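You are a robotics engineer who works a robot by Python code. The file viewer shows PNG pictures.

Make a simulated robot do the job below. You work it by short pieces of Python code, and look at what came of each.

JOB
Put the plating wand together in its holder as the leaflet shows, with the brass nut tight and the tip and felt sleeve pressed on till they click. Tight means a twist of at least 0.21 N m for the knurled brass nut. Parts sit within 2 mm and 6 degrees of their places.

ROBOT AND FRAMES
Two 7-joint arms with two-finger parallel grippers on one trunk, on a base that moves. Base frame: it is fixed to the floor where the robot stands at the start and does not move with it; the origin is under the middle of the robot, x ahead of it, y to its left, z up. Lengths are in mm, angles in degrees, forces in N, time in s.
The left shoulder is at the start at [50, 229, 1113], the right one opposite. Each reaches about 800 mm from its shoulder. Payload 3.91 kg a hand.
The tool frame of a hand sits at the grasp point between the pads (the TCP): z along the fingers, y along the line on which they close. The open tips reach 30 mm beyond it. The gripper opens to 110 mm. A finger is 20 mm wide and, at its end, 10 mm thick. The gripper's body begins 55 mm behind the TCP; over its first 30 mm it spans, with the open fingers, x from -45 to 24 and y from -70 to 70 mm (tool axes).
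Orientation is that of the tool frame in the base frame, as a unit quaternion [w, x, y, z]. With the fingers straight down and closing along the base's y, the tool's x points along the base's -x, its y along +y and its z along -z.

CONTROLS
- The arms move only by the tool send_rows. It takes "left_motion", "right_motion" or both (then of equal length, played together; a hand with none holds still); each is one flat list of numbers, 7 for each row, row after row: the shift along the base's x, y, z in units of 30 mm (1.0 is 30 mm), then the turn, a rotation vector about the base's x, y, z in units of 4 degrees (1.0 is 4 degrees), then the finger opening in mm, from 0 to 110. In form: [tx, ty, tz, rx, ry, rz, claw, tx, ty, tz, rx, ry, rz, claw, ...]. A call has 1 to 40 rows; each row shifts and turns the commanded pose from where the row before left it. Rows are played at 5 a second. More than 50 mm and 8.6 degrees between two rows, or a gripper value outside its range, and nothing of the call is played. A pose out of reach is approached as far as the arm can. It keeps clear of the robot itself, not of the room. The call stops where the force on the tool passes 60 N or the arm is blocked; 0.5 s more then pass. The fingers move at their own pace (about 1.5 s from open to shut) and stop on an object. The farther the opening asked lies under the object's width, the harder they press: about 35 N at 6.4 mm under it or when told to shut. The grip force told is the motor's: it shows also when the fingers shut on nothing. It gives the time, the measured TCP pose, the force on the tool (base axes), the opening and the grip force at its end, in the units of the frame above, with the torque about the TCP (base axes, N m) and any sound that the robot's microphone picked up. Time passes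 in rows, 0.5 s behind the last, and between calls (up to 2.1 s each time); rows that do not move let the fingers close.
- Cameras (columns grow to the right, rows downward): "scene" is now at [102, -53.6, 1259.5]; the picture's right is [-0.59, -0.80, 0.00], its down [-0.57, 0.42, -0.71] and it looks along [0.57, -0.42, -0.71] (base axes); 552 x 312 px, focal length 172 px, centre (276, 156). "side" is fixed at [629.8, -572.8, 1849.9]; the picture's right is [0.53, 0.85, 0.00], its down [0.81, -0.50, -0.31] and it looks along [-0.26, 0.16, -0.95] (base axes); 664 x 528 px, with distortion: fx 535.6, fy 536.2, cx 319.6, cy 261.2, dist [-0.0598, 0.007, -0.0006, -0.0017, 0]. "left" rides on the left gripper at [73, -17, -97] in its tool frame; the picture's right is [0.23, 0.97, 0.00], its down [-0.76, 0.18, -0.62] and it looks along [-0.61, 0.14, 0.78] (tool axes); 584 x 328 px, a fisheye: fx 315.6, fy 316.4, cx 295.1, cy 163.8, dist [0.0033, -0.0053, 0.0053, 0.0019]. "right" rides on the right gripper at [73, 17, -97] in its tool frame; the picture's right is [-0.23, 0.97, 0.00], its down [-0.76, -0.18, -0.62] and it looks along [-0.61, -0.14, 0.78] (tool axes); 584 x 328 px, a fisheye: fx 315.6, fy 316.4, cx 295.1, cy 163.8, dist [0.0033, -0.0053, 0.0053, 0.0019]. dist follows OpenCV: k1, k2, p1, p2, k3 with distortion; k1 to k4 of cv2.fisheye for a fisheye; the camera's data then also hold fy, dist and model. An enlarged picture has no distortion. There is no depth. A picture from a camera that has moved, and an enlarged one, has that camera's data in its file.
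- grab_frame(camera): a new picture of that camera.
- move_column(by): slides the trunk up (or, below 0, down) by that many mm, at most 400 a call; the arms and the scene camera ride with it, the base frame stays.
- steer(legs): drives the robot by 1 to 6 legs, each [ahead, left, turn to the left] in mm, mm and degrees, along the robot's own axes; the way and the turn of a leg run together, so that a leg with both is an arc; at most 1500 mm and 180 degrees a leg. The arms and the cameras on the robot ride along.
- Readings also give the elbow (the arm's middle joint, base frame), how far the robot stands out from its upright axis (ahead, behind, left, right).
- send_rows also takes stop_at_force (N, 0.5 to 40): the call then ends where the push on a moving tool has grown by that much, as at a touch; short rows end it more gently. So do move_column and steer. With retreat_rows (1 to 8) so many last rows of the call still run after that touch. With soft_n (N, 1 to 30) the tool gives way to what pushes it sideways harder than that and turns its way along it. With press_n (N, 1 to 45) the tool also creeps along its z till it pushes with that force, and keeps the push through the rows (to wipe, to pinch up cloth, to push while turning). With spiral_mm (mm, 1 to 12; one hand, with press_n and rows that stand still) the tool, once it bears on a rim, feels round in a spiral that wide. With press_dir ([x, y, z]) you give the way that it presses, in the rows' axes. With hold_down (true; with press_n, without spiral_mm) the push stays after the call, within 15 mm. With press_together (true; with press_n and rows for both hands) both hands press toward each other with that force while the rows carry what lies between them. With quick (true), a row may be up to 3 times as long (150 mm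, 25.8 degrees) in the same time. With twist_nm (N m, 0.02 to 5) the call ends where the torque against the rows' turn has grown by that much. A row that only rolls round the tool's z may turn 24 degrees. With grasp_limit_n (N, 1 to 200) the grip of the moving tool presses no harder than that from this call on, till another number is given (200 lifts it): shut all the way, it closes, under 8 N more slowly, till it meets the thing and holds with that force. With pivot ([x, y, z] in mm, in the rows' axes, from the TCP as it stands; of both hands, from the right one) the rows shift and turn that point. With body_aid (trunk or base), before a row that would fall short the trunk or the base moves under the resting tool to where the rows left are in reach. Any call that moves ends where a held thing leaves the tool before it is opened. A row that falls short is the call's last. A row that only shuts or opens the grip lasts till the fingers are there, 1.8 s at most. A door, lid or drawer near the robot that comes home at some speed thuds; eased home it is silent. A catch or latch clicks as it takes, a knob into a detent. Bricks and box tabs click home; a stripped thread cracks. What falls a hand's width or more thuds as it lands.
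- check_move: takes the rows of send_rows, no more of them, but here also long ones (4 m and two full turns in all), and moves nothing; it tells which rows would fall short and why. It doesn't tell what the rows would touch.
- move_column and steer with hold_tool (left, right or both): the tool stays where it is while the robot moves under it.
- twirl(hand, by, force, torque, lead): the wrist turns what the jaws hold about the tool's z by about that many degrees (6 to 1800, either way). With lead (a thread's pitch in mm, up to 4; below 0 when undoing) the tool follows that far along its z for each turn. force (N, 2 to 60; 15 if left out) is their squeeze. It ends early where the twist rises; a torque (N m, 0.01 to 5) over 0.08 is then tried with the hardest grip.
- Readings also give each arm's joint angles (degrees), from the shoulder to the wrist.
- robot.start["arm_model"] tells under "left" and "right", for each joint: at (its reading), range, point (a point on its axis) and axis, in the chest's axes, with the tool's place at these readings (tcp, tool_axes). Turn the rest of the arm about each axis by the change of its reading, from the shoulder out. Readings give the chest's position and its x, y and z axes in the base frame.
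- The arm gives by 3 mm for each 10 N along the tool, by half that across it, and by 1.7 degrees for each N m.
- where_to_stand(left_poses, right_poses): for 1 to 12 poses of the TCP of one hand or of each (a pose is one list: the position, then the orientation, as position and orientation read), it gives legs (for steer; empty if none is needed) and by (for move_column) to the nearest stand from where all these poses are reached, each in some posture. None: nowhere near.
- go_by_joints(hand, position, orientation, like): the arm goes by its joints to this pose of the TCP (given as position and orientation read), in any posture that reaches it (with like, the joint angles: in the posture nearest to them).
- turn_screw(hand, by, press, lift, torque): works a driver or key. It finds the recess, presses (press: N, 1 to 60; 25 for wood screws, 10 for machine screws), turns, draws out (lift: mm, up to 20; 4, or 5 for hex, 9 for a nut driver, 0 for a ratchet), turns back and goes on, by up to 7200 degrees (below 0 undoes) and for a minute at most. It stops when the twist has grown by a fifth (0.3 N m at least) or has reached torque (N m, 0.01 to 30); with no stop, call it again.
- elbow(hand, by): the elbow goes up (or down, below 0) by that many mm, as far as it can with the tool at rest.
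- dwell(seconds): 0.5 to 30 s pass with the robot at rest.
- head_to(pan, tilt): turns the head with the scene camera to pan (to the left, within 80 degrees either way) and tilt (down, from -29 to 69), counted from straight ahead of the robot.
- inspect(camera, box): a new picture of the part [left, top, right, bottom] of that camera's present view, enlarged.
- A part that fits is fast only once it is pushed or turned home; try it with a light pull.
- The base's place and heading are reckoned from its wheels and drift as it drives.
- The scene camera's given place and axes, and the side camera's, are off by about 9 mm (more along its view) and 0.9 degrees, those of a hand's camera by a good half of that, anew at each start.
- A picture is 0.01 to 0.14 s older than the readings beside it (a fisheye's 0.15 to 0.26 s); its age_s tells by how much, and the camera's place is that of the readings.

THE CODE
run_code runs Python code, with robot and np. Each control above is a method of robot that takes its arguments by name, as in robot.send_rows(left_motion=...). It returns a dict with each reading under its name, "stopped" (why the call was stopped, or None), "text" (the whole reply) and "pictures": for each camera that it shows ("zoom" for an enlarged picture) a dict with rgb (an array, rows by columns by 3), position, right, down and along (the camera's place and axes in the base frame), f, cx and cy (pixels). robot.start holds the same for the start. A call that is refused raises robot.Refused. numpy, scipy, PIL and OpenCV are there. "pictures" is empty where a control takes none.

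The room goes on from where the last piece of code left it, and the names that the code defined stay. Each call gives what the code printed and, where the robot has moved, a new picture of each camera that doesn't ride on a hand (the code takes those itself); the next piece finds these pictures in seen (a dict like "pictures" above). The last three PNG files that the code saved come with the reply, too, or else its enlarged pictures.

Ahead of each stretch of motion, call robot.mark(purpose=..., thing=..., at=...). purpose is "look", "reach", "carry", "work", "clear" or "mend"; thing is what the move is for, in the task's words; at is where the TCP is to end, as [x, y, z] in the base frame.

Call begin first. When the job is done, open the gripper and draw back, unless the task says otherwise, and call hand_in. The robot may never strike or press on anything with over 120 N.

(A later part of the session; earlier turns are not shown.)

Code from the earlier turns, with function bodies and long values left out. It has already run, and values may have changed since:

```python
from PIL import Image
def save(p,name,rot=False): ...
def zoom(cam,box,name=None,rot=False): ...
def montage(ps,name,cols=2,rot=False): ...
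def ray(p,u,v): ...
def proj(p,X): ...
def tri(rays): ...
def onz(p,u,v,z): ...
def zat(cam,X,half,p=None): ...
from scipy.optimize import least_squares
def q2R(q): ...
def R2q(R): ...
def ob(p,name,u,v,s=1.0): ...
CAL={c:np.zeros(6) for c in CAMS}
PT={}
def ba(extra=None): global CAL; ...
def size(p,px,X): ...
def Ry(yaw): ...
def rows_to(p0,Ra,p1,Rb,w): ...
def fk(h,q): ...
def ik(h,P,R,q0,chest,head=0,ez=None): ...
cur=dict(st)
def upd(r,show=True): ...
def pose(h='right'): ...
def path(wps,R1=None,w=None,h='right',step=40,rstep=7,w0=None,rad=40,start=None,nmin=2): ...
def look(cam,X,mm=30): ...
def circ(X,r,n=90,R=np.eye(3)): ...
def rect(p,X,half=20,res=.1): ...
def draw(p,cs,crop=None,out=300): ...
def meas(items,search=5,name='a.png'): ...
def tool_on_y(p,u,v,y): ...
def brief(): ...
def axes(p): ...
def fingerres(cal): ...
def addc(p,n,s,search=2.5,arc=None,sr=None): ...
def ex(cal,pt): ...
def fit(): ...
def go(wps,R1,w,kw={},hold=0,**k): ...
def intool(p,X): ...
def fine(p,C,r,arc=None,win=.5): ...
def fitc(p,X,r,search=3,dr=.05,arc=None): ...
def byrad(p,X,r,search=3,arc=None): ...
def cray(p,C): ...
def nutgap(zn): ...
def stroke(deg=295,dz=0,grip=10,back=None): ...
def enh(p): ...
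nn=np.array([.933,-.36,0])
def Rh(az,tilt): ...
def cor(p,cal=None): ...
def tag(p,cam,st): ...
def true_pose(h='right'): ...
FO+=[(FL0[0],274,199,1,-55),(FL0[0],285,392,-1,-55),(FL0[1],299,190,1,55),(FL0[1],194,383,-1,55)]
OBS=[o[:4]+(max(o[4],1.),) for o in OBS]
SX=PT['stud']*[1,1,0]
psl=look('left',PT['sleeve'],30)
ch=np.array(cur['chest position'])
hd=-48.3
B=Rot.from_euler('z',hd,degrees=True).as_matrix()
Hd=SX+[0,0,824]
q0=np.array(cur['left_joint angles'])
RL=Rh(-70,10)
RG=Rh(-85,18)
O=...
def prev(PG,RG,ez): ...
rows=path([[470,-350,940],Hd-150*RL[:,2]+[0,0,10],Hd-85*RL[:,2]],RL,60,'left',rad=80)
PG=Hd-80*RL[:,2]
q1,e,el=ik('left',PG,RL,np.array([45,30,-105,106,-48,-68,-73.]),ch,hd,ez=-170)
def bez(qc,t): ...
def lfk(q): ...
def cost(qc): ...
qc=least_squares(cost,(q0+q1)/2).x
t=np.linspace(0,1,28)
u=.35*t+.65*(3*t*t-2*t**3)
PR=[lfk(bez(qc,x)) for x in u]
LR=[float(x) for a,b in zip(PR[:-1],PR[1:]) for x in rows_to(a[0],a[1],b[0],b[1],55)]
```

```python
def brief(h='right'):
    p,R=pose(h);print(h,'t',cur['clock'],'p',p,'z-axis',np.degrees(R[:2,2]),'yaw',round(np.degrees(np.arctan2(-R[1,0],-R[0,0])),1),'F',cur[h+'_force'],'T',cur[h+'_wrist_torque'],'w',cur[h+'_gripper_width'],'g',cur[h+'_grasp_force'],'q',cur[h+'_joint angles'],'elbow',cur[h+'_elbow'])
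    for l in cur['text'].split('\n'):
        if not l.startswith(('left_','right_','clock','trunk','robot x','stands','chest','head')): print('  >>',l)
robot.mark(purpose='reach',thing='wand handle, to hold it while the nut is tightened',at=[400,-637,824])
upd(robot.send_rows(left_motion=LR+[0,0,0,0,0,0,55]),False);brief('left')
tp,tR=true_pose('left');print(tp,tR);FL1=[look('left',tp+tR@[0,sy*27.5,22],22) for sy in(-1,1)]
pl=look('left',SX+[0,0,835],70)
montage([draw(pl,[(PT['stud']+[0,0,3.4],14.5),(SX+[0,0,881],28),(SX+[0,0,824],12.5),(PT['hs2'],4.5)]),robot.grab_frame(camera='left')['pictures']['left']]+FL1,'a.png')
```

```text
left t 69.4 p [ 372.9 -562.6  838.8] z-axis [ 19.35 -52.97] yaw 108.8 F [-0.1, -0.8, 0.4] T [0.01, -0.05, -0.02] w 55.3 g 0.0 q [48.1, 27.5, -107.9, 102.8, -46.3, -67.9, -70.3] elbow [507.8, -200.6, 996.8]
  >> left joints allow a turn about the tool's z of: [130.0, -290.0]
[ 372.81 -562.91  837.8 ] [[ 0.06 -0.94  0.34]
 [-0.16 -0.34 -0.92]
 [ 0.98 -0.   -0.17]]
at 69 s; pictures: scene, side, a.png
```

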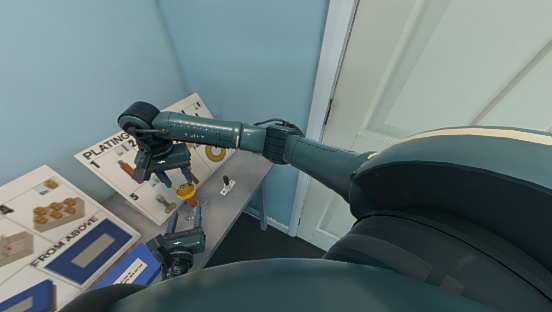

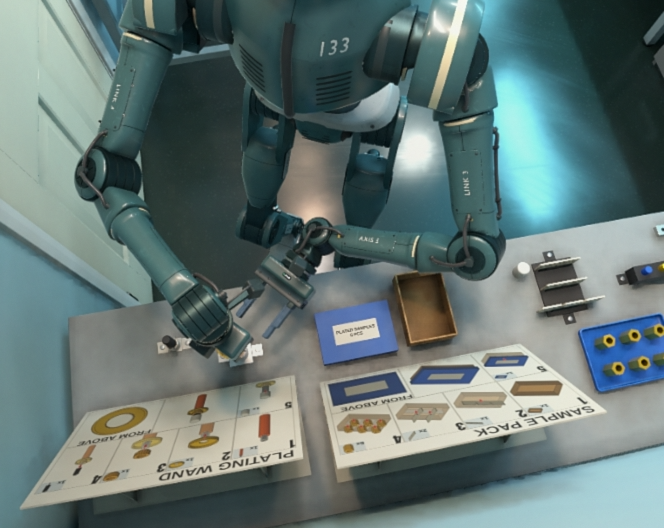

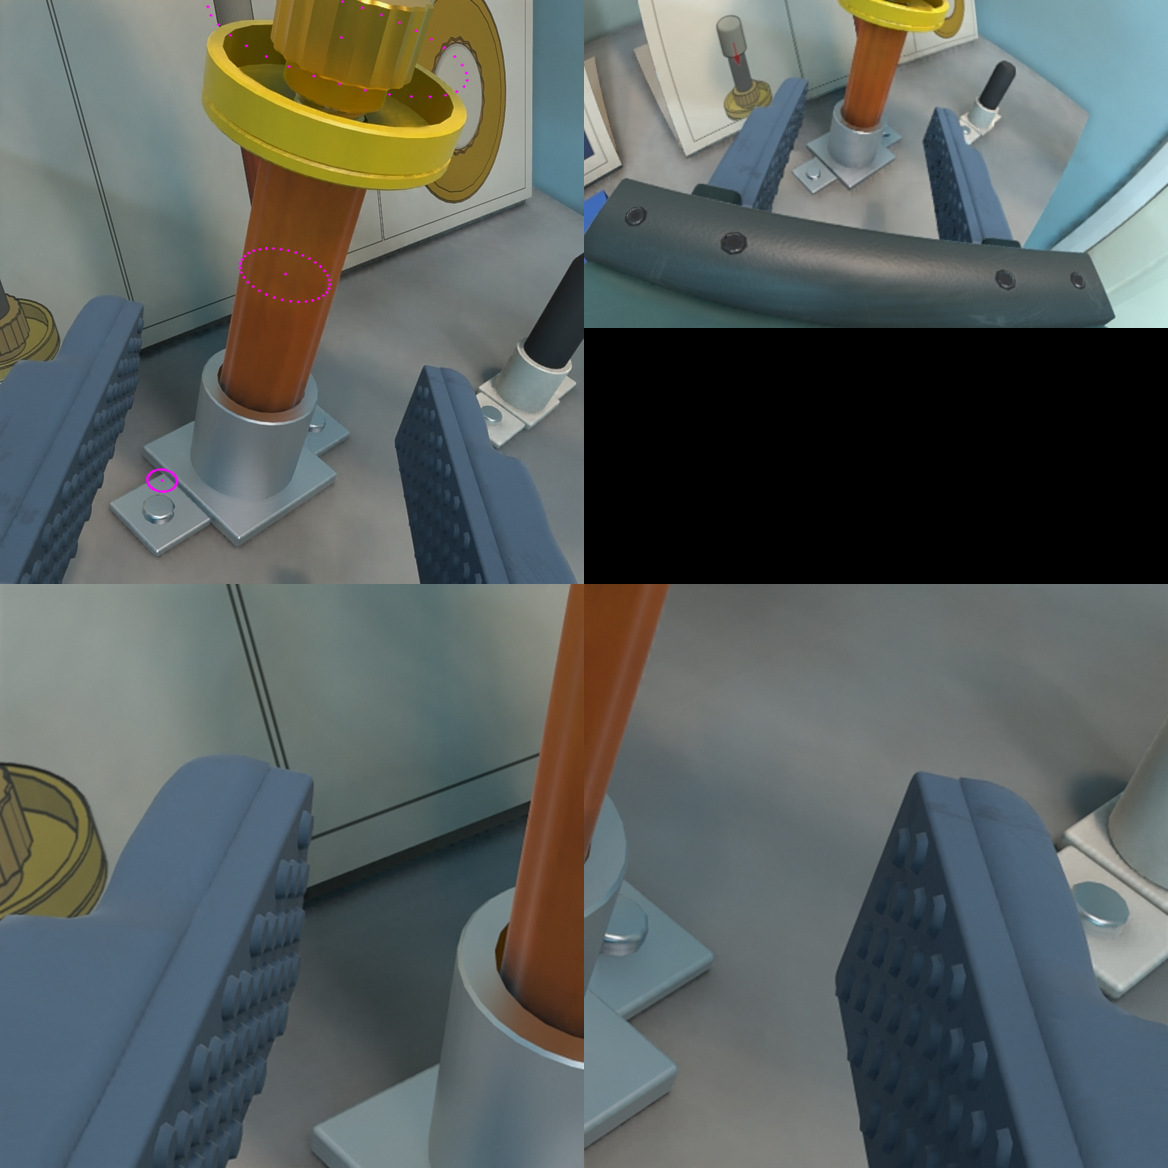

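```python
FO+=[(FL1[0],313,191,1,-27.65),(FL1[1],334,188,1,27.65),(FL1[1],251,394,-1,27.65)]
OBS+=[(pl,'hs2',158.5,507,1.),(pl,'ts2',490,412.5,1.),(psl,'sleeve',864,296,1.5)]
fit();print(CAL['left'])
m=meas([('left','tip'),('left','hs2')],5,'b.png');OBS+=m[:1]
fit();print(CAL['left'],fingerres(CAL)[1])
SX=PT['stud']*[1,1,0]
Image.fromarray(draw(pl,[(PT['stud']+[0,0,3.4],14.5),(SX+[0,0,881],28),(SX+[0,0,824],12.5),(PT['hs2'],4.5),(SX+[0,0,789],17.5)])).save('a.png')
```

```text
rms 2.0485808765113225
[-2.5   1.83  1.51 -0.25  0.77  0.46] {'ghole': np.float64(8.57), 'grim': np.float64(28.43), 'nut': np.float64(8.42), 'stud': np.float64(3.55), 'tip': np.float64(7.34)}
{'ghole': array([ 507. , -117.9,  775.2]), 'grim': array([ 507.1, -117.9,  784. ]), 'nut': array([610.6, -91.1, 794.8]), 'sleeve': array([525.1, -16.6, 830.1]), 'stud': array([ 394.1, -623.3,  903.7]), 'tip': array([ 313.7, -741.8,  826.1])}
[ 9.61  1.67 25.62]
side None ghole [-0.54  1.48]
side None grim [-0.12  1.61]
side None nut [-2.91  1.84]
side None sleeve [ 3.49 -6.55]
side None stud [ 2.1  -0.25]
side None hs1 [-1.01  1.2 ]
side None hs2 [-2.97  5.55]
side None tip [ 1.68 -2.17]
side None ts1 [-0.54 -1.83]
side None ts2 [ 0.75 -0.74]
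scene True ghole [2.92 0.46]
scene True grim [ 2.54 -0.21]
scene True nut [0.76 0.62]
scene True sleeve [-2.02 -5.77]
scene True tip [0.35 1.03]
scene True ts2 [-1.3   0.13]
scene True ts1 [ 0.25 -1.57]
left True ghole [ 5.16 -1.4 ]
left True grim [ 4.38 -0.77]
left True nut [ 4.13 -0.73]
left True sleeve [1.92 7.03]
right True nut [-3.33 -2.36]
right True stud [-1.24 -0.9 ]
right True hs1 [-2.14 -0.66]
right True hs2 [-5.58  0.62]
right True tip [ 1.27 -0.81]
right True ts1 [0.52 2.41]
right None ghole [1.21 1.89]
right None nut [3.59 2.01]
right None stud [-0.55  0.55]
right None tip [-1.89 -0.31]
scene None ghole [ 0.27 -1.64]
scene None nut [-0.33 -0.76]
scene None stud [-1.26  0.81]
scene None tip [1.48 0.54]
right None ghole [-1.16  0.13]
right None grim [-0.88  0.55]
right None ghole [-0.85 -0.05]
right None grim [-0.6   0.46]
right None stud [ 0.3  -0.85]
right None tip [ 2.49 -2.36]
right None stud [-0.01  2.12]
right None stud [0.1  1.76]
right None nut [-0.93  0.59]
right None hs2 [-0.77 -4.17]
right None tip [0.28 1.05]
right None ts2 [3.19 0.06]
scene None tip [-2.17 -0.93]
scene None hs1 [-0.5   2.19]
scene None hs2 [2.02 3.49]
scene None ts2 [-0.8  -1.94]
left None hs2 [-1.23 -1.9 ]
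left None ts2 [3.81 2.01]
left None sleeve [-11.05  -9.66]
[-5.4  11.61 -2.22  2.74  0.24 -0.78]
0 left tip [-2.12  1.62  0.  ] 7.19
1 left hs2 [-2.02  0.92  0.  ] 4.65
rms 2.027196018512859
[-2.66  1.83  2.04 -0.24  0.78  0.47] {'ghole': np.float64(8.56), 'grim': np.float64(28.42), 'nut': np.float64(8.42), 'stud': np.float64(3.55), 'tip': np.float64(7.33)}
{'ghole': array([ 507.2, -118.4,  774.6]), 'grim': array([ 507.2, -118.4,  783.4]), 'nut': array([610.7, -91.7, 794.3]), 'sleeve': array([525.3, -17.1, 829.1]), 'stud': array([ 393.7, -623.4,  903.2]), 'tip': array([ 313.2, -741.8,  825.7])}
[ 9.59  1.55 25.93]
side None ghole [-0.53  1.42]
side None grim [-0.11  1.57]
side None nut [-2.88  1.86]
side None sleeve [ 3.42 -6.49]
side None stud [ 2.07 -0.23]
side None hs1 [-0.99  1.17]
side None hs2 [-2.91  5.59]
side None tip [ 1.64 -2.37]
side None ts1 [-0.55 -1.85]
side None ts2 [ 0.76 -0.54]
scene True ghole [2.87 0.34]
scene True grim [ 2.49 -0.31]
scene True nut [0.83 0.54]
scene True sleeve [-1.89 -5.68]
scene True tip [0.51 1.2 ]
scene True ts2 [-1.44 -0.1 ]
scene True ts1 [ 0.3  -1.63]
left True ghole [ 5.36 -1.46]
left True grim [ 4.57 -0.85]
left True nut [ 4.17 -0.82]
left True sleeve [2.   6.93]
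right True nut [-3.5  -2.19]
right True stud [-1.32 -1.03]
right True hs1 [-2.13 -0.58]
right True hs2 [-5.52  0.82]
right True tip [ 1.15 -1.19]
right True ts1 [0.57 2.41]
right None ghole [1.21 1.78]
right None nut [3.68 1.9 ]
right None stud [-0.54  0.56]
right None tip [-1.83 -0.36]
scene None ghole [ 0.25 -1.6 ]
scene None nut [-0.35 -0.66]
scene None stud [-1.36  0.77]
scene None tip [1.5  0.56]
right None ghole [-1.05  0.18]
right None grim [-0.78  0.59]
right None ghole [-0.76 -0.01]
right None grim [-0.51  0.49]
right None stud [ 0.31 -0.82]
right None tip [ 2.47 -2.3 ]
right None stud [-0.04  2.11]
right None stud [0.07 1.77]
right None nut [-0.86  0.61]
right None hs2 [-0.87 -4.08]
right None tip [-0.36  0.95]
right None ts2 [3.13 0.21]
scene None tip [-1.86 -0.75]
scene None hs1 [-0.48  2.18]
scene None hs2 [1.9 3.4]
scene None ts2 [-0.96 -1.98]
left None hs2 [-1.15 -1.61]
left None ts2 [4.2 2.5]
left None sleeve [-10.89  -9.44]
left None tip [-1.13 -0.86]
[-5.56 11.84 -1.52  2.85  0.22 -0.81] [-0.64  0.48 -0.02 -0.46  0.56  0.04  0.3  -0.66  0.36  0.6  -0.45  0.55 -0.46  0.29 -0.09  0.12  0.22  0.19  0.22 -0.17  0.14  1.51 -0.17  0.65
  1.29 -0.57  0.59 -1.36  0.54 -0.88 -1.25  0.48 -0.99  0.81 -0.84  0.23 -0.7   0.13 -0.35 -0.63  0.11 -0.41]
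at 69 s; pictures: b.png, a.png
```

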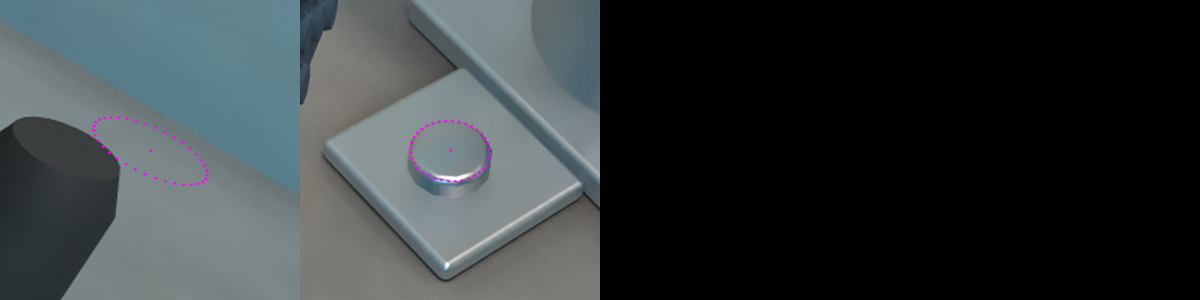

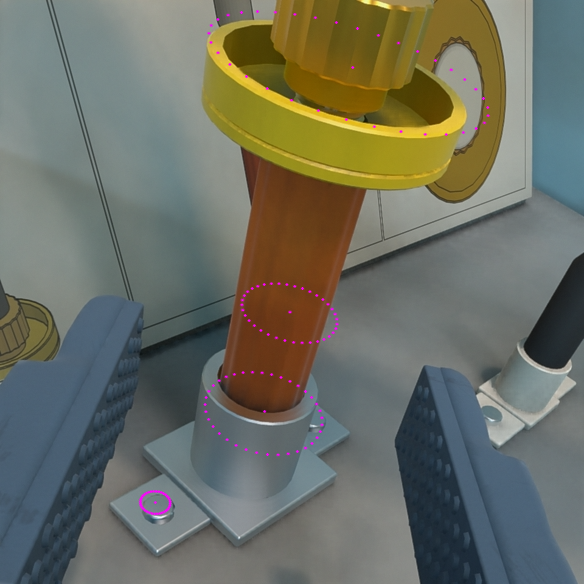

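```python
OBS=OBS[:-2]+[(psl,'sleeve',280,296,1.5)]
def fit():
    s=ba(ex);print(CAL['right'],CAL['left']);print({k:v.round(1).tolist() for k,v in PT.items()});print(fingerres(CAL)[0])
    for o,e in zip(OBS,s.fun[:2*len(OBS)].reshape(-1,2)): 
        if np.linalg.norm(e)>2.8: print(o[0]['cam'],o[0].get('ep0'),o[1],e*.4*o[4])
fit()
m=meas([('left','tip'),('left','hs2')],8,'b.png')
SX=PT['stud']*[1,1,0]
Image.fromarray(draw(pl,[(PT['stud']+[0,0,3.4],14.5),(SX+[0,0,881],28),(SX+[0,0,824],12.5),(PT['hs2'],4.5),(SX+[0,0,789],17.5)])).save('a.png')
```

```text
rms 0.39166640044556417
[-2.61  1.1   8.92 -0.12  0.27 -0.07] [-4.27  6.59  3.33  0.41 -0.32 -0.22]
{'ghole': [535.7, -145.3, 752.6], 'grim': [535.7, -145.3, 760.3], 'hs1': [387.1, -670.2, 754.3], 'hs2': [413.4, -603.4, 754.2], 'nut': [640.7, -124.7, 769.3], 'sleeve': [565.3, -46.0, 785.7], 'stud': [399.9, -636.7, 889.3], 'tip': [315.2, -742.8, 820.4], 'ts1': [305.3, -767.9, 754.3], 'ts2': [325.0, -719.5, 754.4]}
[ 9.67  1.11 29.88]
right True nut [-1.34 -1.39]
right None stud [-0.45  1.05]
right None ts2 [ 0.75 -0.88]
0 left tip [0.88 2.51 0.  ] 6.86
1 left hs2 [-0.39 -0.16  0.  ] 4.7
at 69 s; pictures: b.png, a.png
```

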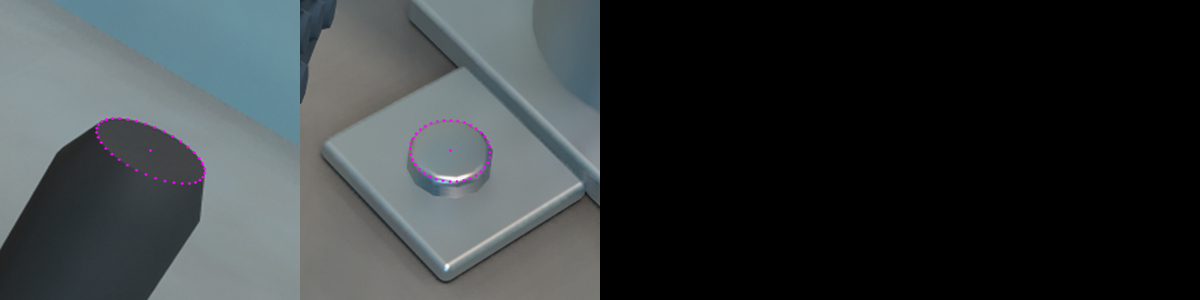

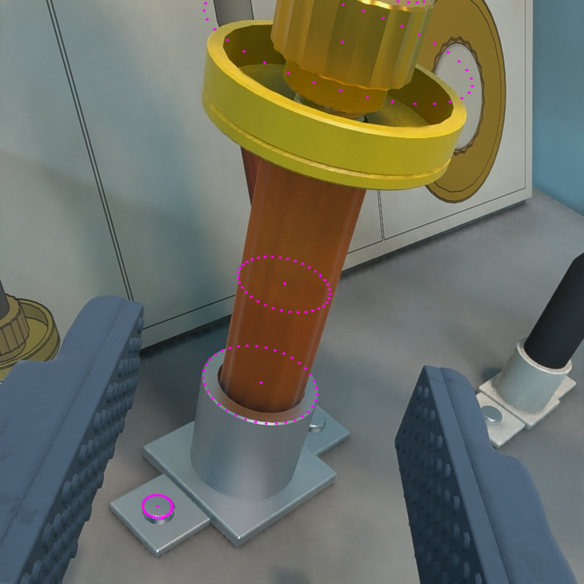

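```python
OBS+=m[:1];fit();SX=PT['stud']*[1,1,0];ZS=PT['stud'][2]
def go(wps,R1,w,kw={},hold=0,h='right',**k):
    rows=path(wps,R1,w,start=true_pose(h),**k)+[0,0,0,0,0,0,w]*hold
    r=upd(robot.send_rows(**{h+'_motion':rows},**kw),False);brief(h);p,R=true_pose(h);print('  cam-pose',p,np.degrees(R[:2,2]));return r
Hd=np.array([399.8,-636.9,823.])
r=go([Hd-5*RL[:,2]],RL,42,h='left',step=18,hold=2)
pl=look('left',SX+[0,0,830],55);tp,tR=true_pose('left');print(tR.T@(Hd-tp))
montage([draw(pl,[(SX+[0,0,875],28),(Hd,12.5),(SX+[0,0,789],17.5)]),look('scene',Hd,60)],'a.png')
```

```text
rms 0.39555394430634483
[-2.59  1.1   8.95 -0.12  0.28 -0.07] [-4.22  6.5   3.19  0.39 -0.29 -0.24]
{'ghole': [535.4, -145.2, 752.4], 'grim': [535.4, -145.2, 760.2], 'hs1': [387.2, -670.2, 754.1], 'hs2': [413.5, -603.4, 754.1], 'nut': [640.4, -124.5, 769.1], 'sleeve': [565.0, -45.8, 785.7], 'stud': [400.0, -636.8, 888.9], 'tip': [315.3, -743.1, 819.9], 'ts1': [305.3, -767.9, 754.2], 'ts2': [325.0, -719.5, 754.3]}
[ 9.67  1.16 29.97]
right True nut [-1.26 -1.47]
right None stud [-0.45  1.05]
right None ts2 [ 0.77 -0.85]
left t 71.0 p [ 398.9 -632.6  824.1] z-axis [ 19.1  -53.05] yaw 111.2 F [0.0, -0.1, -0.6] T [0.01, -0.01, 0.01] w 42.5 g 0.0 q [50.1, 19.8, -104.1, 86.9, -43.6, -58.4, -66.1] elbow [491.7, -244.5, 998.0]
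  >> left joints allow a turn about the tool's z of: [130.0, -250.0]
  cam-pose [ 398.37 -632.97  822.79] [ 19.31 -52.97]
[0.96 0.01 4.07]
at 71 s; pictures: scene, side, a.png
```

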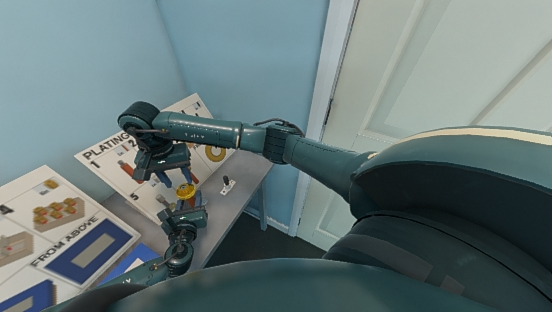

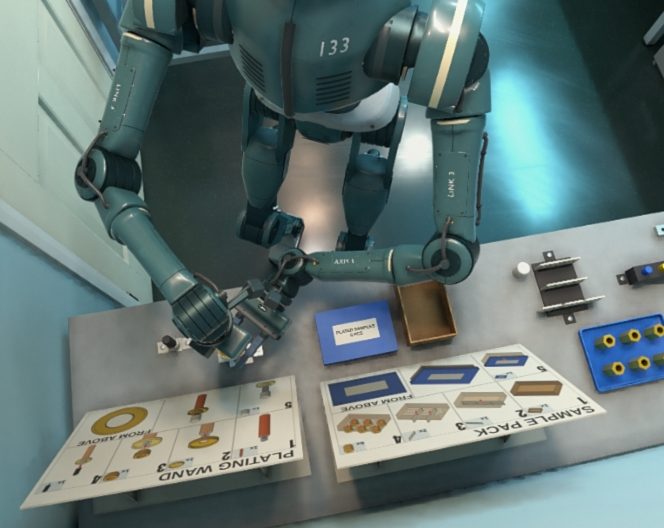

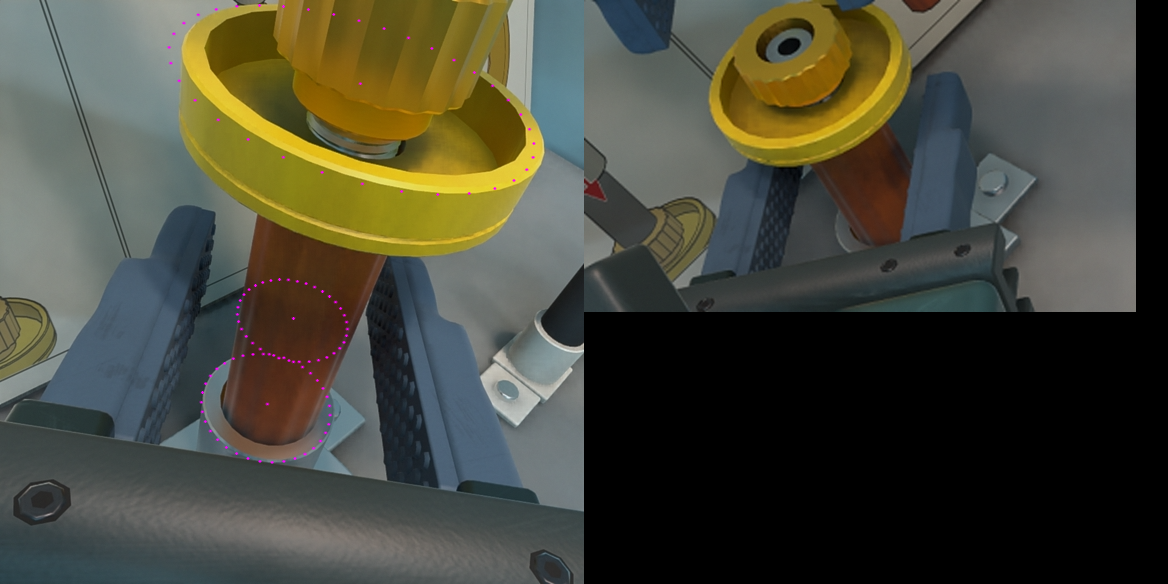

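```python
robot.mark(purpose='work',thing='wand handle: hold it against turning',at=[398,-633,823])
upd(robot.send_rows(left_motion=[0,0,0,0,0,0,10]*3,grasp_limit_n=200),False);brief('left')
def nutgap(g):
    p=look('right',SX+[0,0,ZS+g],20)
    Cs,_=fitc(p,SX+[0,0,ZS],3.27,3.5)
    Cn,rn=fitc(p,np.array([Cs[0],Cs[1],ZS+g]),8.35,1.5)
    o,d=cray(p,Cn);t=((Cs-o)[:2]@d[:2])/(d[:2]@d[:2]);Xn=o+t*d
    print('stud',Cs,intool(p,Cs),'nut top - stud top',Xn-Cs,'nut in tool',intool(p,o+(Cn-o)*8.35/rn))
    nutgap.Cs=Cs;nutgap.g=(Xn-Cs)[2]
    return draw(p,[(Cs,3.27),(Cn,rn)])
i1=nutgap(3.4);print(true_pose()[0])
pl=look('left',SX+[0,0,868],18)
montage([i1,pl,look('scene',SX+[0,20,930],110)],'a.png',3)
```

```text
left t 72.2 p [ 398.7 -632.6  824.1] z-axis [ 19.32 -52.97] yaw 112.0 F [-0.6, 0.4, -0.3] T [0.0, -0.01, 0.0] w 25.2 g 35.0 q [50.1, 19.7, -104.1, 86.9, -43.6, -58.4, -66.0] elbow [491.7, -244.5, 998.0]
  >> left joints allow a turn about the tool's z of: [130.0, -250.0]
stud [ 400.11 -636.44  888.94] [ 0.98 -0.49 51.05] nut top - stud top [0.01 0.   3.39] nut in tool [ 0.84 -0.49 47.92]
[ 400.62 -637.22  940.  ]
at 72 s; pictures: scene, side, a.png
```

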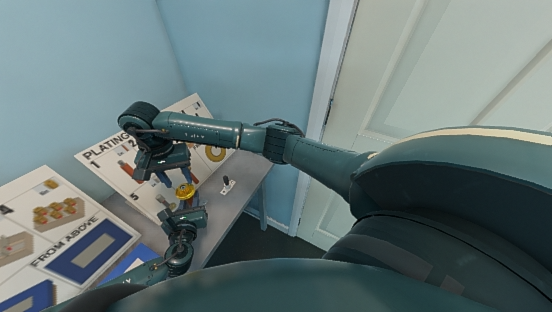

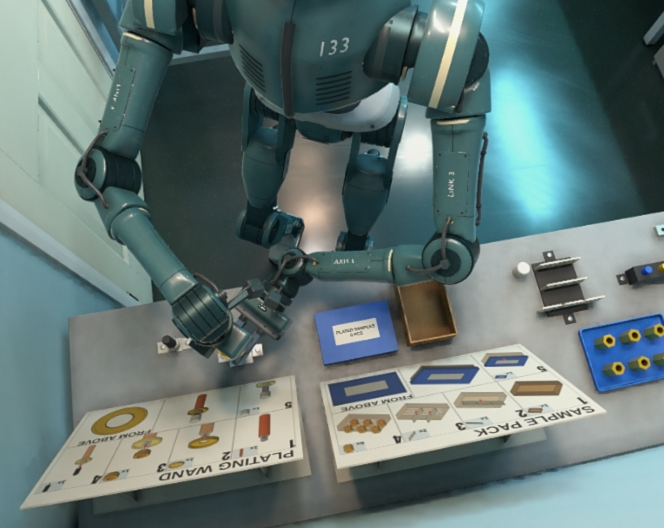

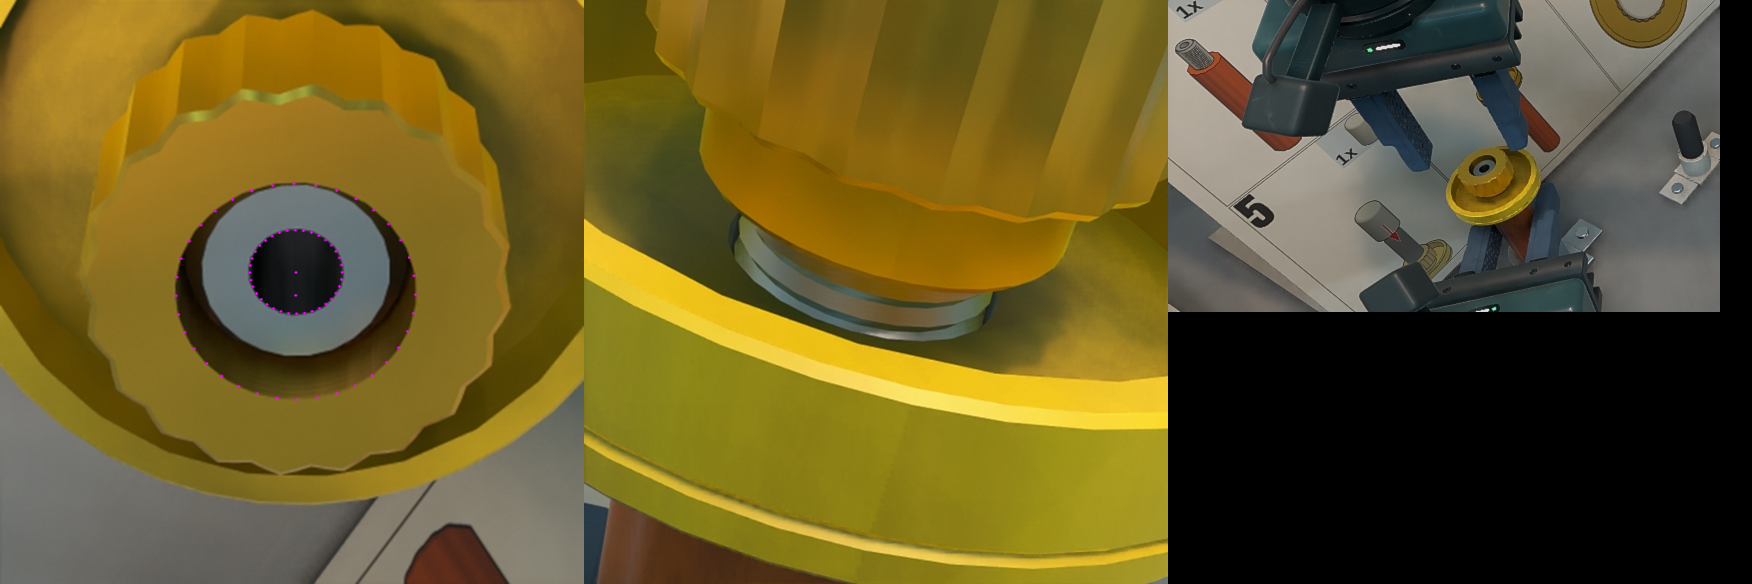

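```python
robot.mark(purpose='work',thing='knurled brass nut: screw down',at=[400,-636.5,909])
r=go([[400.3,-636.6,913]],Ry(-45),40,step=10)
def roll(a,w,sp=23):
    n=int(np.ceil(abs(a)/sp))+1;k=np.r_[.5,np.ones(n-2),.5];k=k/k.sum()*a/4
    return [float(x) for v in k for x in(0,0,0,0,0,v,w)]
upd(robot.send_rows(right_motion=[0,0,0,0,0,0,15],grasp_limit_n=12),False);brief()
a=150-cur['right_joint angles'][6];print(a)
upd(robot.send_rows(right_motion=roll(-a,15),press_n=2,twist_nm=0.13),False);brief();brief('left')
i1=nutgap(2.3);pl=look('left',SX+[0,0,868],18)
montage([i1,pl],'a.png')
```

```text
right t 73.8 p [ 402.2 -635.5  912. ] z-axis [-0.21  0.09] yaw -44.9 F [-0.2, -0.3, 0.1] T [0.01, -0.01, 0.03] w 39.4 g 0.0 q [65.4, 8.4, -68.8, 72.3, -118.4, 98.0, -126.0] elbow [104.6, -666.5, 1068.8]
  >> right joints allow a turn about the tool's z of: [320.0, -50.0]
  cam-pose [ 401.01 -635.65  911.58] [-0.32  0.18]
right t 75.0 p [ 401.8 -635.7  912.1] z-axis [-0.42  0.18] yaw -45.0 F [-0.4, -0.6, -0.6] T [0.02, -0.02, 0.03] w 29.2 g 10.0 q [65.4, 8.5, -68.8, 72.4, -118.5, 98.1, -125.9] elbow [104.6, -666.5, 1068.8]
  >> right joints allow a turn about the tool's z of: [320.0, -50.0]
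275.9
right t 78.3 p [ 399.2 -636.9  910.5] z-axis [-0.14 -0.29] yaw 38.9 F [-2.5, -1.4, 3.6] T [-0.02, 0.02, 0.03] w 28.8 g 10.3 q [46.4, -6.7, -33.9, 72.6, -158.7, 114.6, 130.8] elbow [127.4, -575.7, 993.7]
  >> right joints allow a turn about the tool's z of: [40.0, -320.0]
left t 78.3 p [ 398.3 -630.8  824.1] z-axis [ 19.34 -52.98] yaw 113.8 F [1.8, 2.0, 1.1] T [-0.02, 0.28, 0.04] w 25.2 g 34.8 q [50.0, 19.8, -104.0, 86.8, -43.9, -58.2, -65.5] elbow [494.6, -242.6, 999.0]
  >> right joints allow a turn about the tool's z of: [40.0, -320.0]
stud [ 401.56 -635.56  888.94] [-1.15 -0.16 22.04] nut top - stud top [ 0.  -0.   2.3] nut in tool [-1.46 -0.25 20.23]
at 78 s; pictures: scene, side, a.png
```

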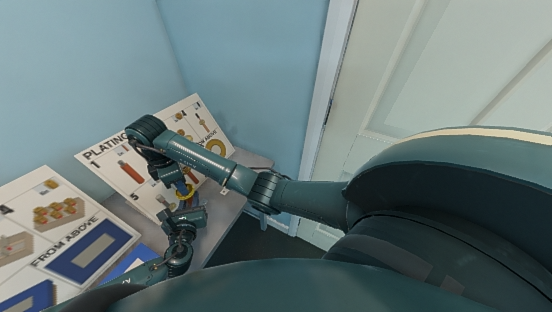

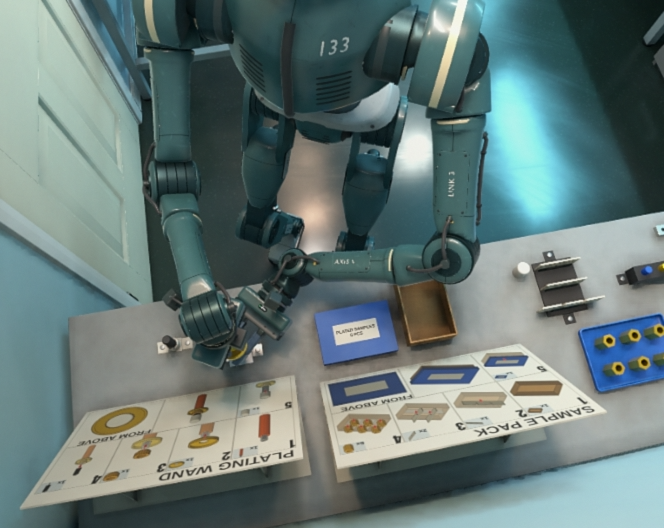

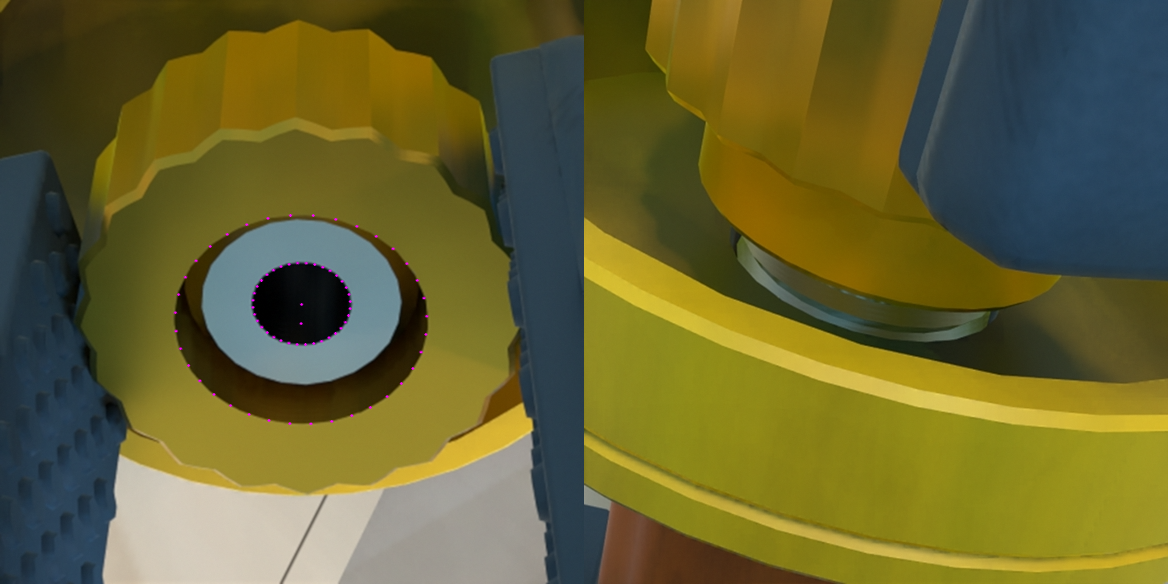

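```python
def stroke(deg,shift=(0,0,0),grip=12,back=None):
    back=back or deg
    first=[float(x)/30 for x in shift]+[0,0,0,38] if np.any(shift) else []
    upd(robot.send_rows(right_motion=first+[0,0,0,0,0,0,38]+roll(back,38)+[0,0,0,0,0,0,15],grasp_limit_n=grip),False);brief()
    assert cur['stopped'] is None
    upd(robot.send_rows(right_motion=roll(-deg,15),press_n=2,twist_nm=0.13),False);brief();brief('left')
stroke(265,(-.9,-.6,.8),back=285)
i1=nutgap(1.2);pl=look('left',SX+[0,0,868],18)
montage([i1,pl],'a.png')
```

```text
right t 82.8 p [ 399.  -637.1  910.4] z-axis [-0.18 -0.18] yaw -36.0 F [0.8, 0.9, -0.4] T [0.01, 0.03, -0.02] w 29.5 g 9.7 q [75.3, 11.0, -84.8, 72.8, -104.5, 88.2, -131.1] elbow [107.7, -685.2, 1116.7]
  >> right joints allow a turn about the tool's z of: [330.0, -40.0]
right t 86.1 p [ 400.4 -636.8  908.6] z-axis [-0.13 -0.47] yaw 58.8 F [0.5, -0.1, 2.1] T [0.04, -0.02, 0.04] w 29.7 g 10.1 q [61.6, 7.2, -63.1, 72.9, -124.6, 101.1, 128.2] elbow [101.8, -656.3, 1054.1]
  >> right joints allow a turn about the tool's z of: [60.0, -300.0]
left t 86.1 p [ 398.1 -632.4  825. ] z-axis [ 19.17 -53.06] yaw 111.1 F [-0.4, -0.4, -0.2] T [0.05, -0.03, -0.03] w 25.2 g 35.1 q [50.2, 19.7, -104.1, 86.7, -43.8, -58.2, -65.9] elbow [490.9, -244.8, 996.9]
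  >> right joints allow a turn about the tool's z of: [60.0, -300.0]
stud [ 400.45 -636.68  888.94] [ 0.64  0.04 19.6 ] nut top - stud top [-0.    0.    1.13] nut in tool [-0.19 -0.18 19.74]
at 86 s; pictures: scene, side, a.png
```

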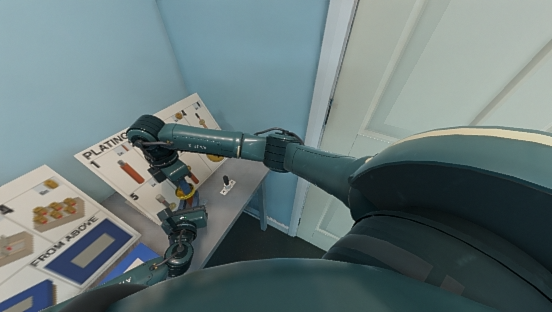

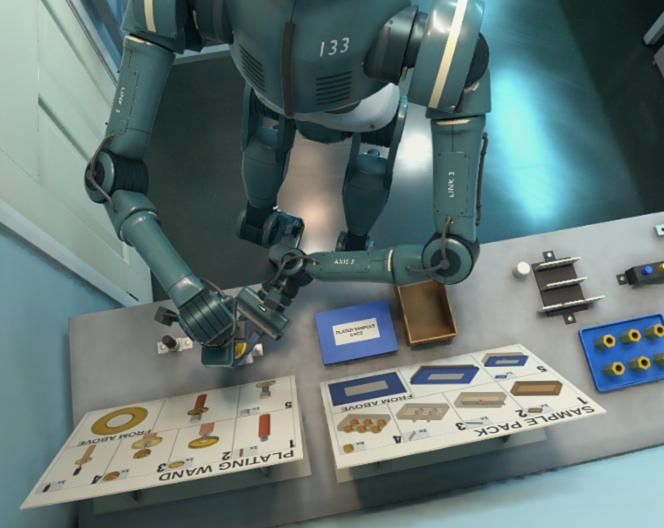

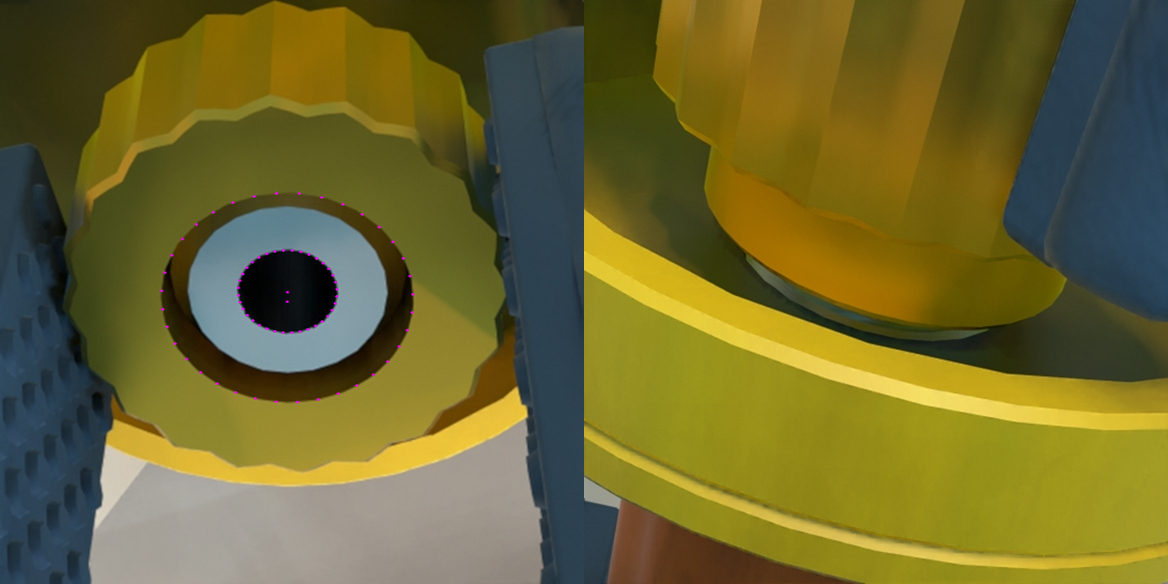

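```python
stroke(260,(0,0,.7))
i1=nutgap(.1);pl=look('left',SX+[0,0,868],18)
montage([i1,pl],'a.png')
```

```text
right t 90.6 p [ 400.7 -637.1  908.3] z-axis [-0.15 -0.07] yaw -40.9 F [-0.2, 0.0, 0.4] T [-0.01, 0.0, -0.01] w 29.4 g 9.5 q [76.5, 11.1, -87.0, 72.6, -102.8, 86.4, -125.9] elbow [103.9, -683.3, 1125.1]
  >> right joints allow a turn about the tool's z of: [320.0, -40.0]
right t 93.8 p [ 400.1 -636.9  908.1] z-axis [-0.04 -0.16] yaw 58.9 F [0.7, 1.5, 0.0] T [-0.03, -0.01, 0.04] w 28.7 g 10.3 q [64.0, 8.4, -67.5, 72.6, -120.4, 98.3, 129.6] elbow [101.2, -662.2, 1067.8]
  >> right joints allow a turn about the tool's z of: [60.0, -300.0]
left t 93.8 p [ 398.1 -632.6  825. ] z-axis [ 19.29 -53.02] yaw 110.5 F [0.3, -1.4, 0.5] T [0.1, -0.04, -0.04] w 25.2 g 34.7 q [50.1, 19.6, -104.1, 86.5, -43.8, -58.2, -65.9] elbow [492.5, -240.5, 999.1]
  >> right joints allow a turn about the tool's z of: [60.0, -300.0]
stud [ 399.27 -636.3   888.94] [ 0.63 -0.1  18.8 ] nut top - stud top [-0.    0.    0.06] nut in tool [ 0.48 -0.13 18.96]
at 94 s; pictures: scene, side, a.png
```

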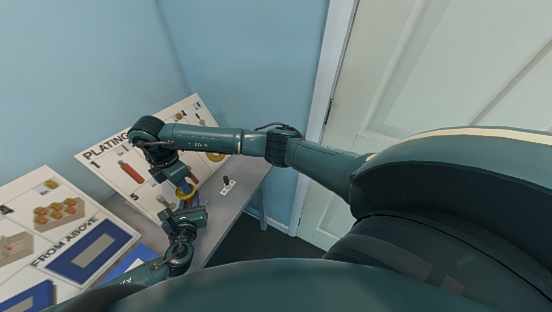

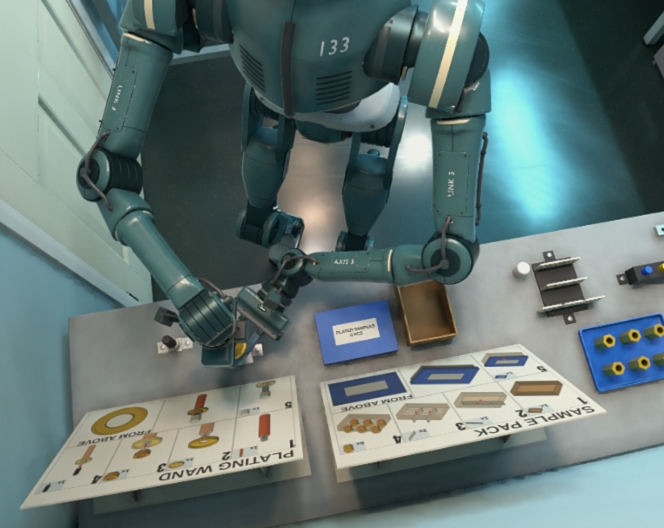

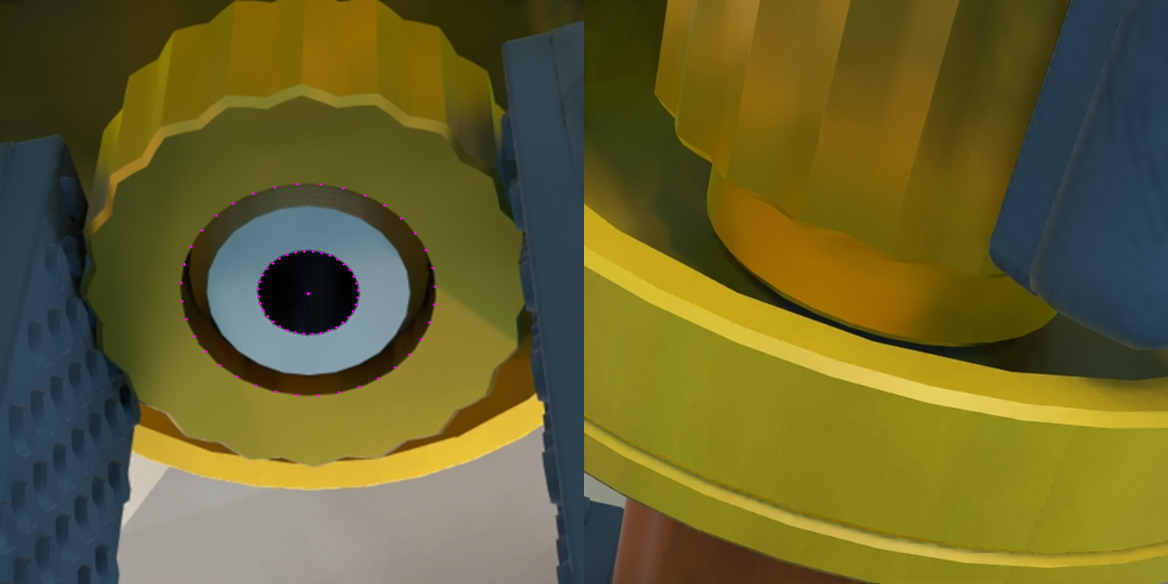

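```python
upd(robot.send_rows(right_motion=[0,.3/30,.9/30,0,0,0,38,0,0,0,0,0,0,38]+roll(265,38)+[0,0,0,0,0,0,15],grasp_limit_n=12),False);brief()
assert cur['stopped'] is None
upd(robot.send_rows(right_motion=[float(x) for v in [8]+[16]*8+[12]*3+[8]*12 for x in(0,0,0,0,0,-v/4,15)],press_n=2,twist_nm=0.1),False);brief();brief('left')
i1=nutgap(-1);pl=look('left',SX+[0,0,868],18)
montage([i1,pl],'a.png')
```

```text
right t 98.3 p [ 399.8 -636.8  908.3] z-axis [-0.04 -0.11] yaw -35.7 F [-0.2, -1.0, 0.0] T [0.0, 0.04, 0.01] w 28.9 g 9.3 q [77.9, 11.2, -89.5, 72.7, -100.8, 84.7, -130.6] elbow [106.0, -689.6, 1128.9]
  >> right joints allow a turn about the tool's z of: [310.0, -40.0]
right t 103.5 p [ 399.4 -637.6  906.9] z-axis [ 0.16 -0.3 ] yaw 56.1 F [0.4, -0.3, 2.7] T [0.02, 0.02, 0.08] w 28.9 g 9.9 q [66.1, 9.3, -71.2, 72.8, -117.3, 95.9, 133.7] elbow [101.7, -669.9, 1074.5]
  >> right joints allow a turn about the tool's z of: [40.0, -310.0]
left t 103.5 p [ 398.1 -632.2  825. ] z-axis [ 19.17 -53.06] yaw 111.1 F [0.8, -0.4, -0.8] T [0.0, -0.03, -0.1] w 25.2 g 34.4 q [50.0, 19.6, -104.2, 86.4, -44.2, -58.1, -65.6] elbow [490.7, -242.2, 998.3]
  >> right joints allow a turn about the tool's z of: [40.0, -310.0]
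stud [ 399.74 -636.56  888.94] [-0.78 -0.27 18.48] nut top - stud top [ 0.   -0.   -1.09] nut in tool [-0.48 -0.19 19.11]
at 104 s; pictures: scene, side, a.png
```

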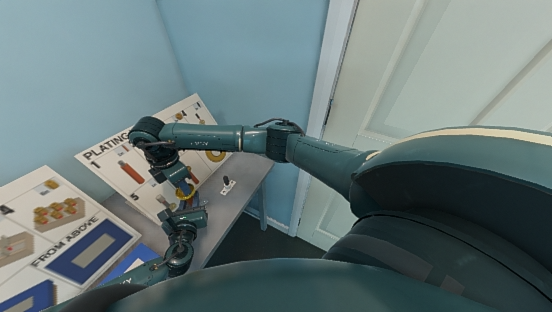

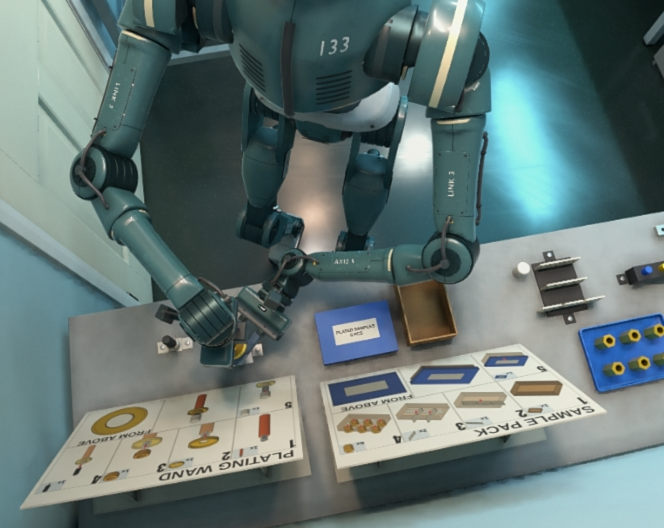

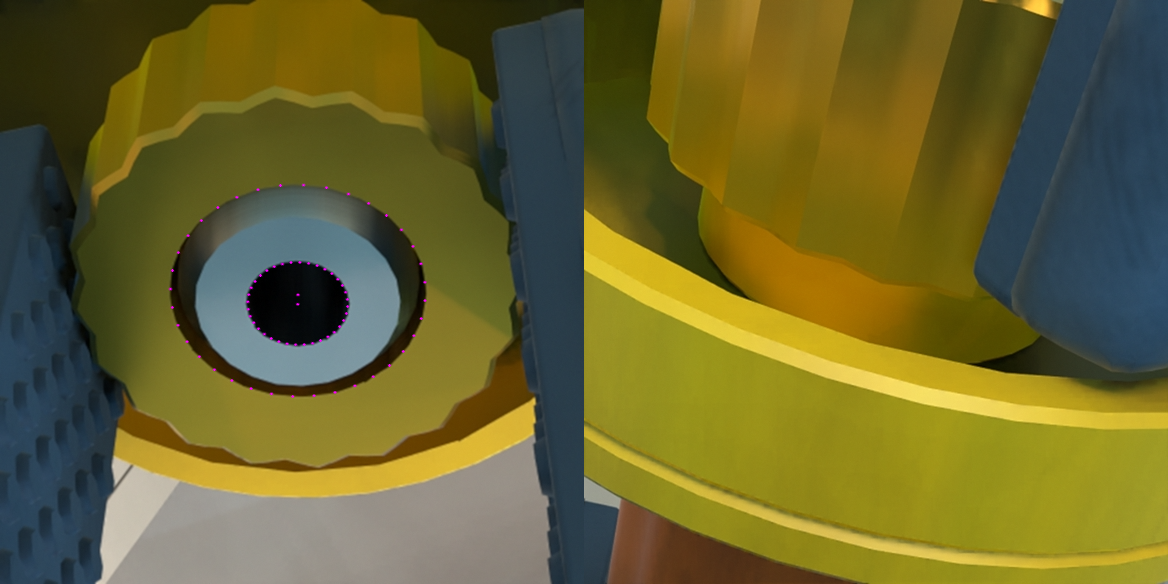

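```python
robot.mark(purpose='work',thing='knurled brass nut: tighten',at=[400,-636.7,907])
upd(robot.send_rows(right_motion=[0,0,.9/30,0,0,0,38,0,0,0,0,0,0,38]+roll(195,38)+[0,0,0,0,0,0,15]*3,grasp_limit_n=200),False);brief();brief('left')
assert cur['stopped'] is None
upd(robot.send_rows(right_motion=[0,0,-.01/30,0,0,-2.5/4,15]*36,twist_nm=0.27),False);brief();brief('left')
upd(robot.dwell(seconds=.6),False);brief();brief('left')
i1=nutgap(-1.2);pl=look('left',SX+[0,0,868],18)
montage([i1,pl],'a.png')
```

```text
right t 107.5 p [ 399.8 -637.4  906.4] z-axis [-0.04  0.25] yaw -108.7 F [0.6, 0.9, 0.0] T [-0.03, 0.01, 0.03] w 29.1 g 34.8 q [76.8, 11.1, -88.1, 72.3, -101.9, 85.4, -58.3] elbow [106.2, -688.3, 1126.2]
  >> right joints allow a turn about the tool's z of: [250.0, -110.0]
left t 107.5 p [ 398.1 -632.3  825. ] z-axis [ 19.17 -53.06] yaw 111.1 F [0.5, -0.3, -0.3] T [0.02, -0.01, -0.04] w 25.2 g 34.5 q [50.0, 19.6, -104.2, 86.5, -44.1, -58.2, -65.7] elbow [491.7, -244.9, 1003.0]
  >> right joints allow a turn about the tool's z of: [250.0, -110.0]
right t 113.4 p [ 400.2 -636.1  906.1] z-axis [0.18 0.18] yaw -143.2 F [0.7, 0.1, 1.3] T [-0.07, -0.07, -0.27] w 28.4 g 34.9 q [74.9, 11.1, -85.2, 72.7, -104.6, 87.1, -23.8] elbow [103.2, -685.9, 1115.0]
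  >> right joints allow a turn about the tool's z of: [200.0, -140.0]
  >> stopped in row 16 (right hand): the torque grew by the amount asked; the commanded pose is now the measured one
left t 113.4 p [ 398.3 -632.4  825. ] z-axis [ 19.11 -53.09] yaw 111.5 F [0.9, -0.9, 0.0] T [0.14, -0.03, 0.27] w 25.2 g 35.0 q [50.0, 19.6, -104.1, 86.4, -44.1, -58.2, -65.6] elbow [491.7, -244.9, 1003.0]
  >> right joints allow a turn about the tool's z of: [200.0, -140.0]
  >> stopped in row 16 (right hand): the torque grew by the amount asked; the commanded pose is now the measured one
right t 114.0 p [ 400.2 -636.1  906.1] z-axis [0.04 0.25] yaw -143.2 F [1.3, 0.0, 0.5] T [0.0, 0.03, -0.22] w 28.4 g 34.9 q [74.9, 11.1, -85.3, 72.7, -104.5, 87.1, -23.9] elbow [103.2, -685.9, 1115.0]
left t 114.0 p [ 398.3 -632.3  825. ] z-axis [ 19.11 -53.09] yaw 111.5 F [0.2, -0.1, 0.9] T [0.03, -0.08, 0.26] w 25.2 g 35.3 q [50.0, 19.6, -104.1, 86.4, -44.1, -58.1, -65.6] elbow [489.3, -242.5, 999.5]
stud [ 397.8  -634.43  888.94] [-0.94 -0.28 18.19] nut top - stud top [-0.    0.01 -1.11] nut in tool [-0.36 -0.13 18.41]
at 114 s; pictures: scene, side, a.png
```

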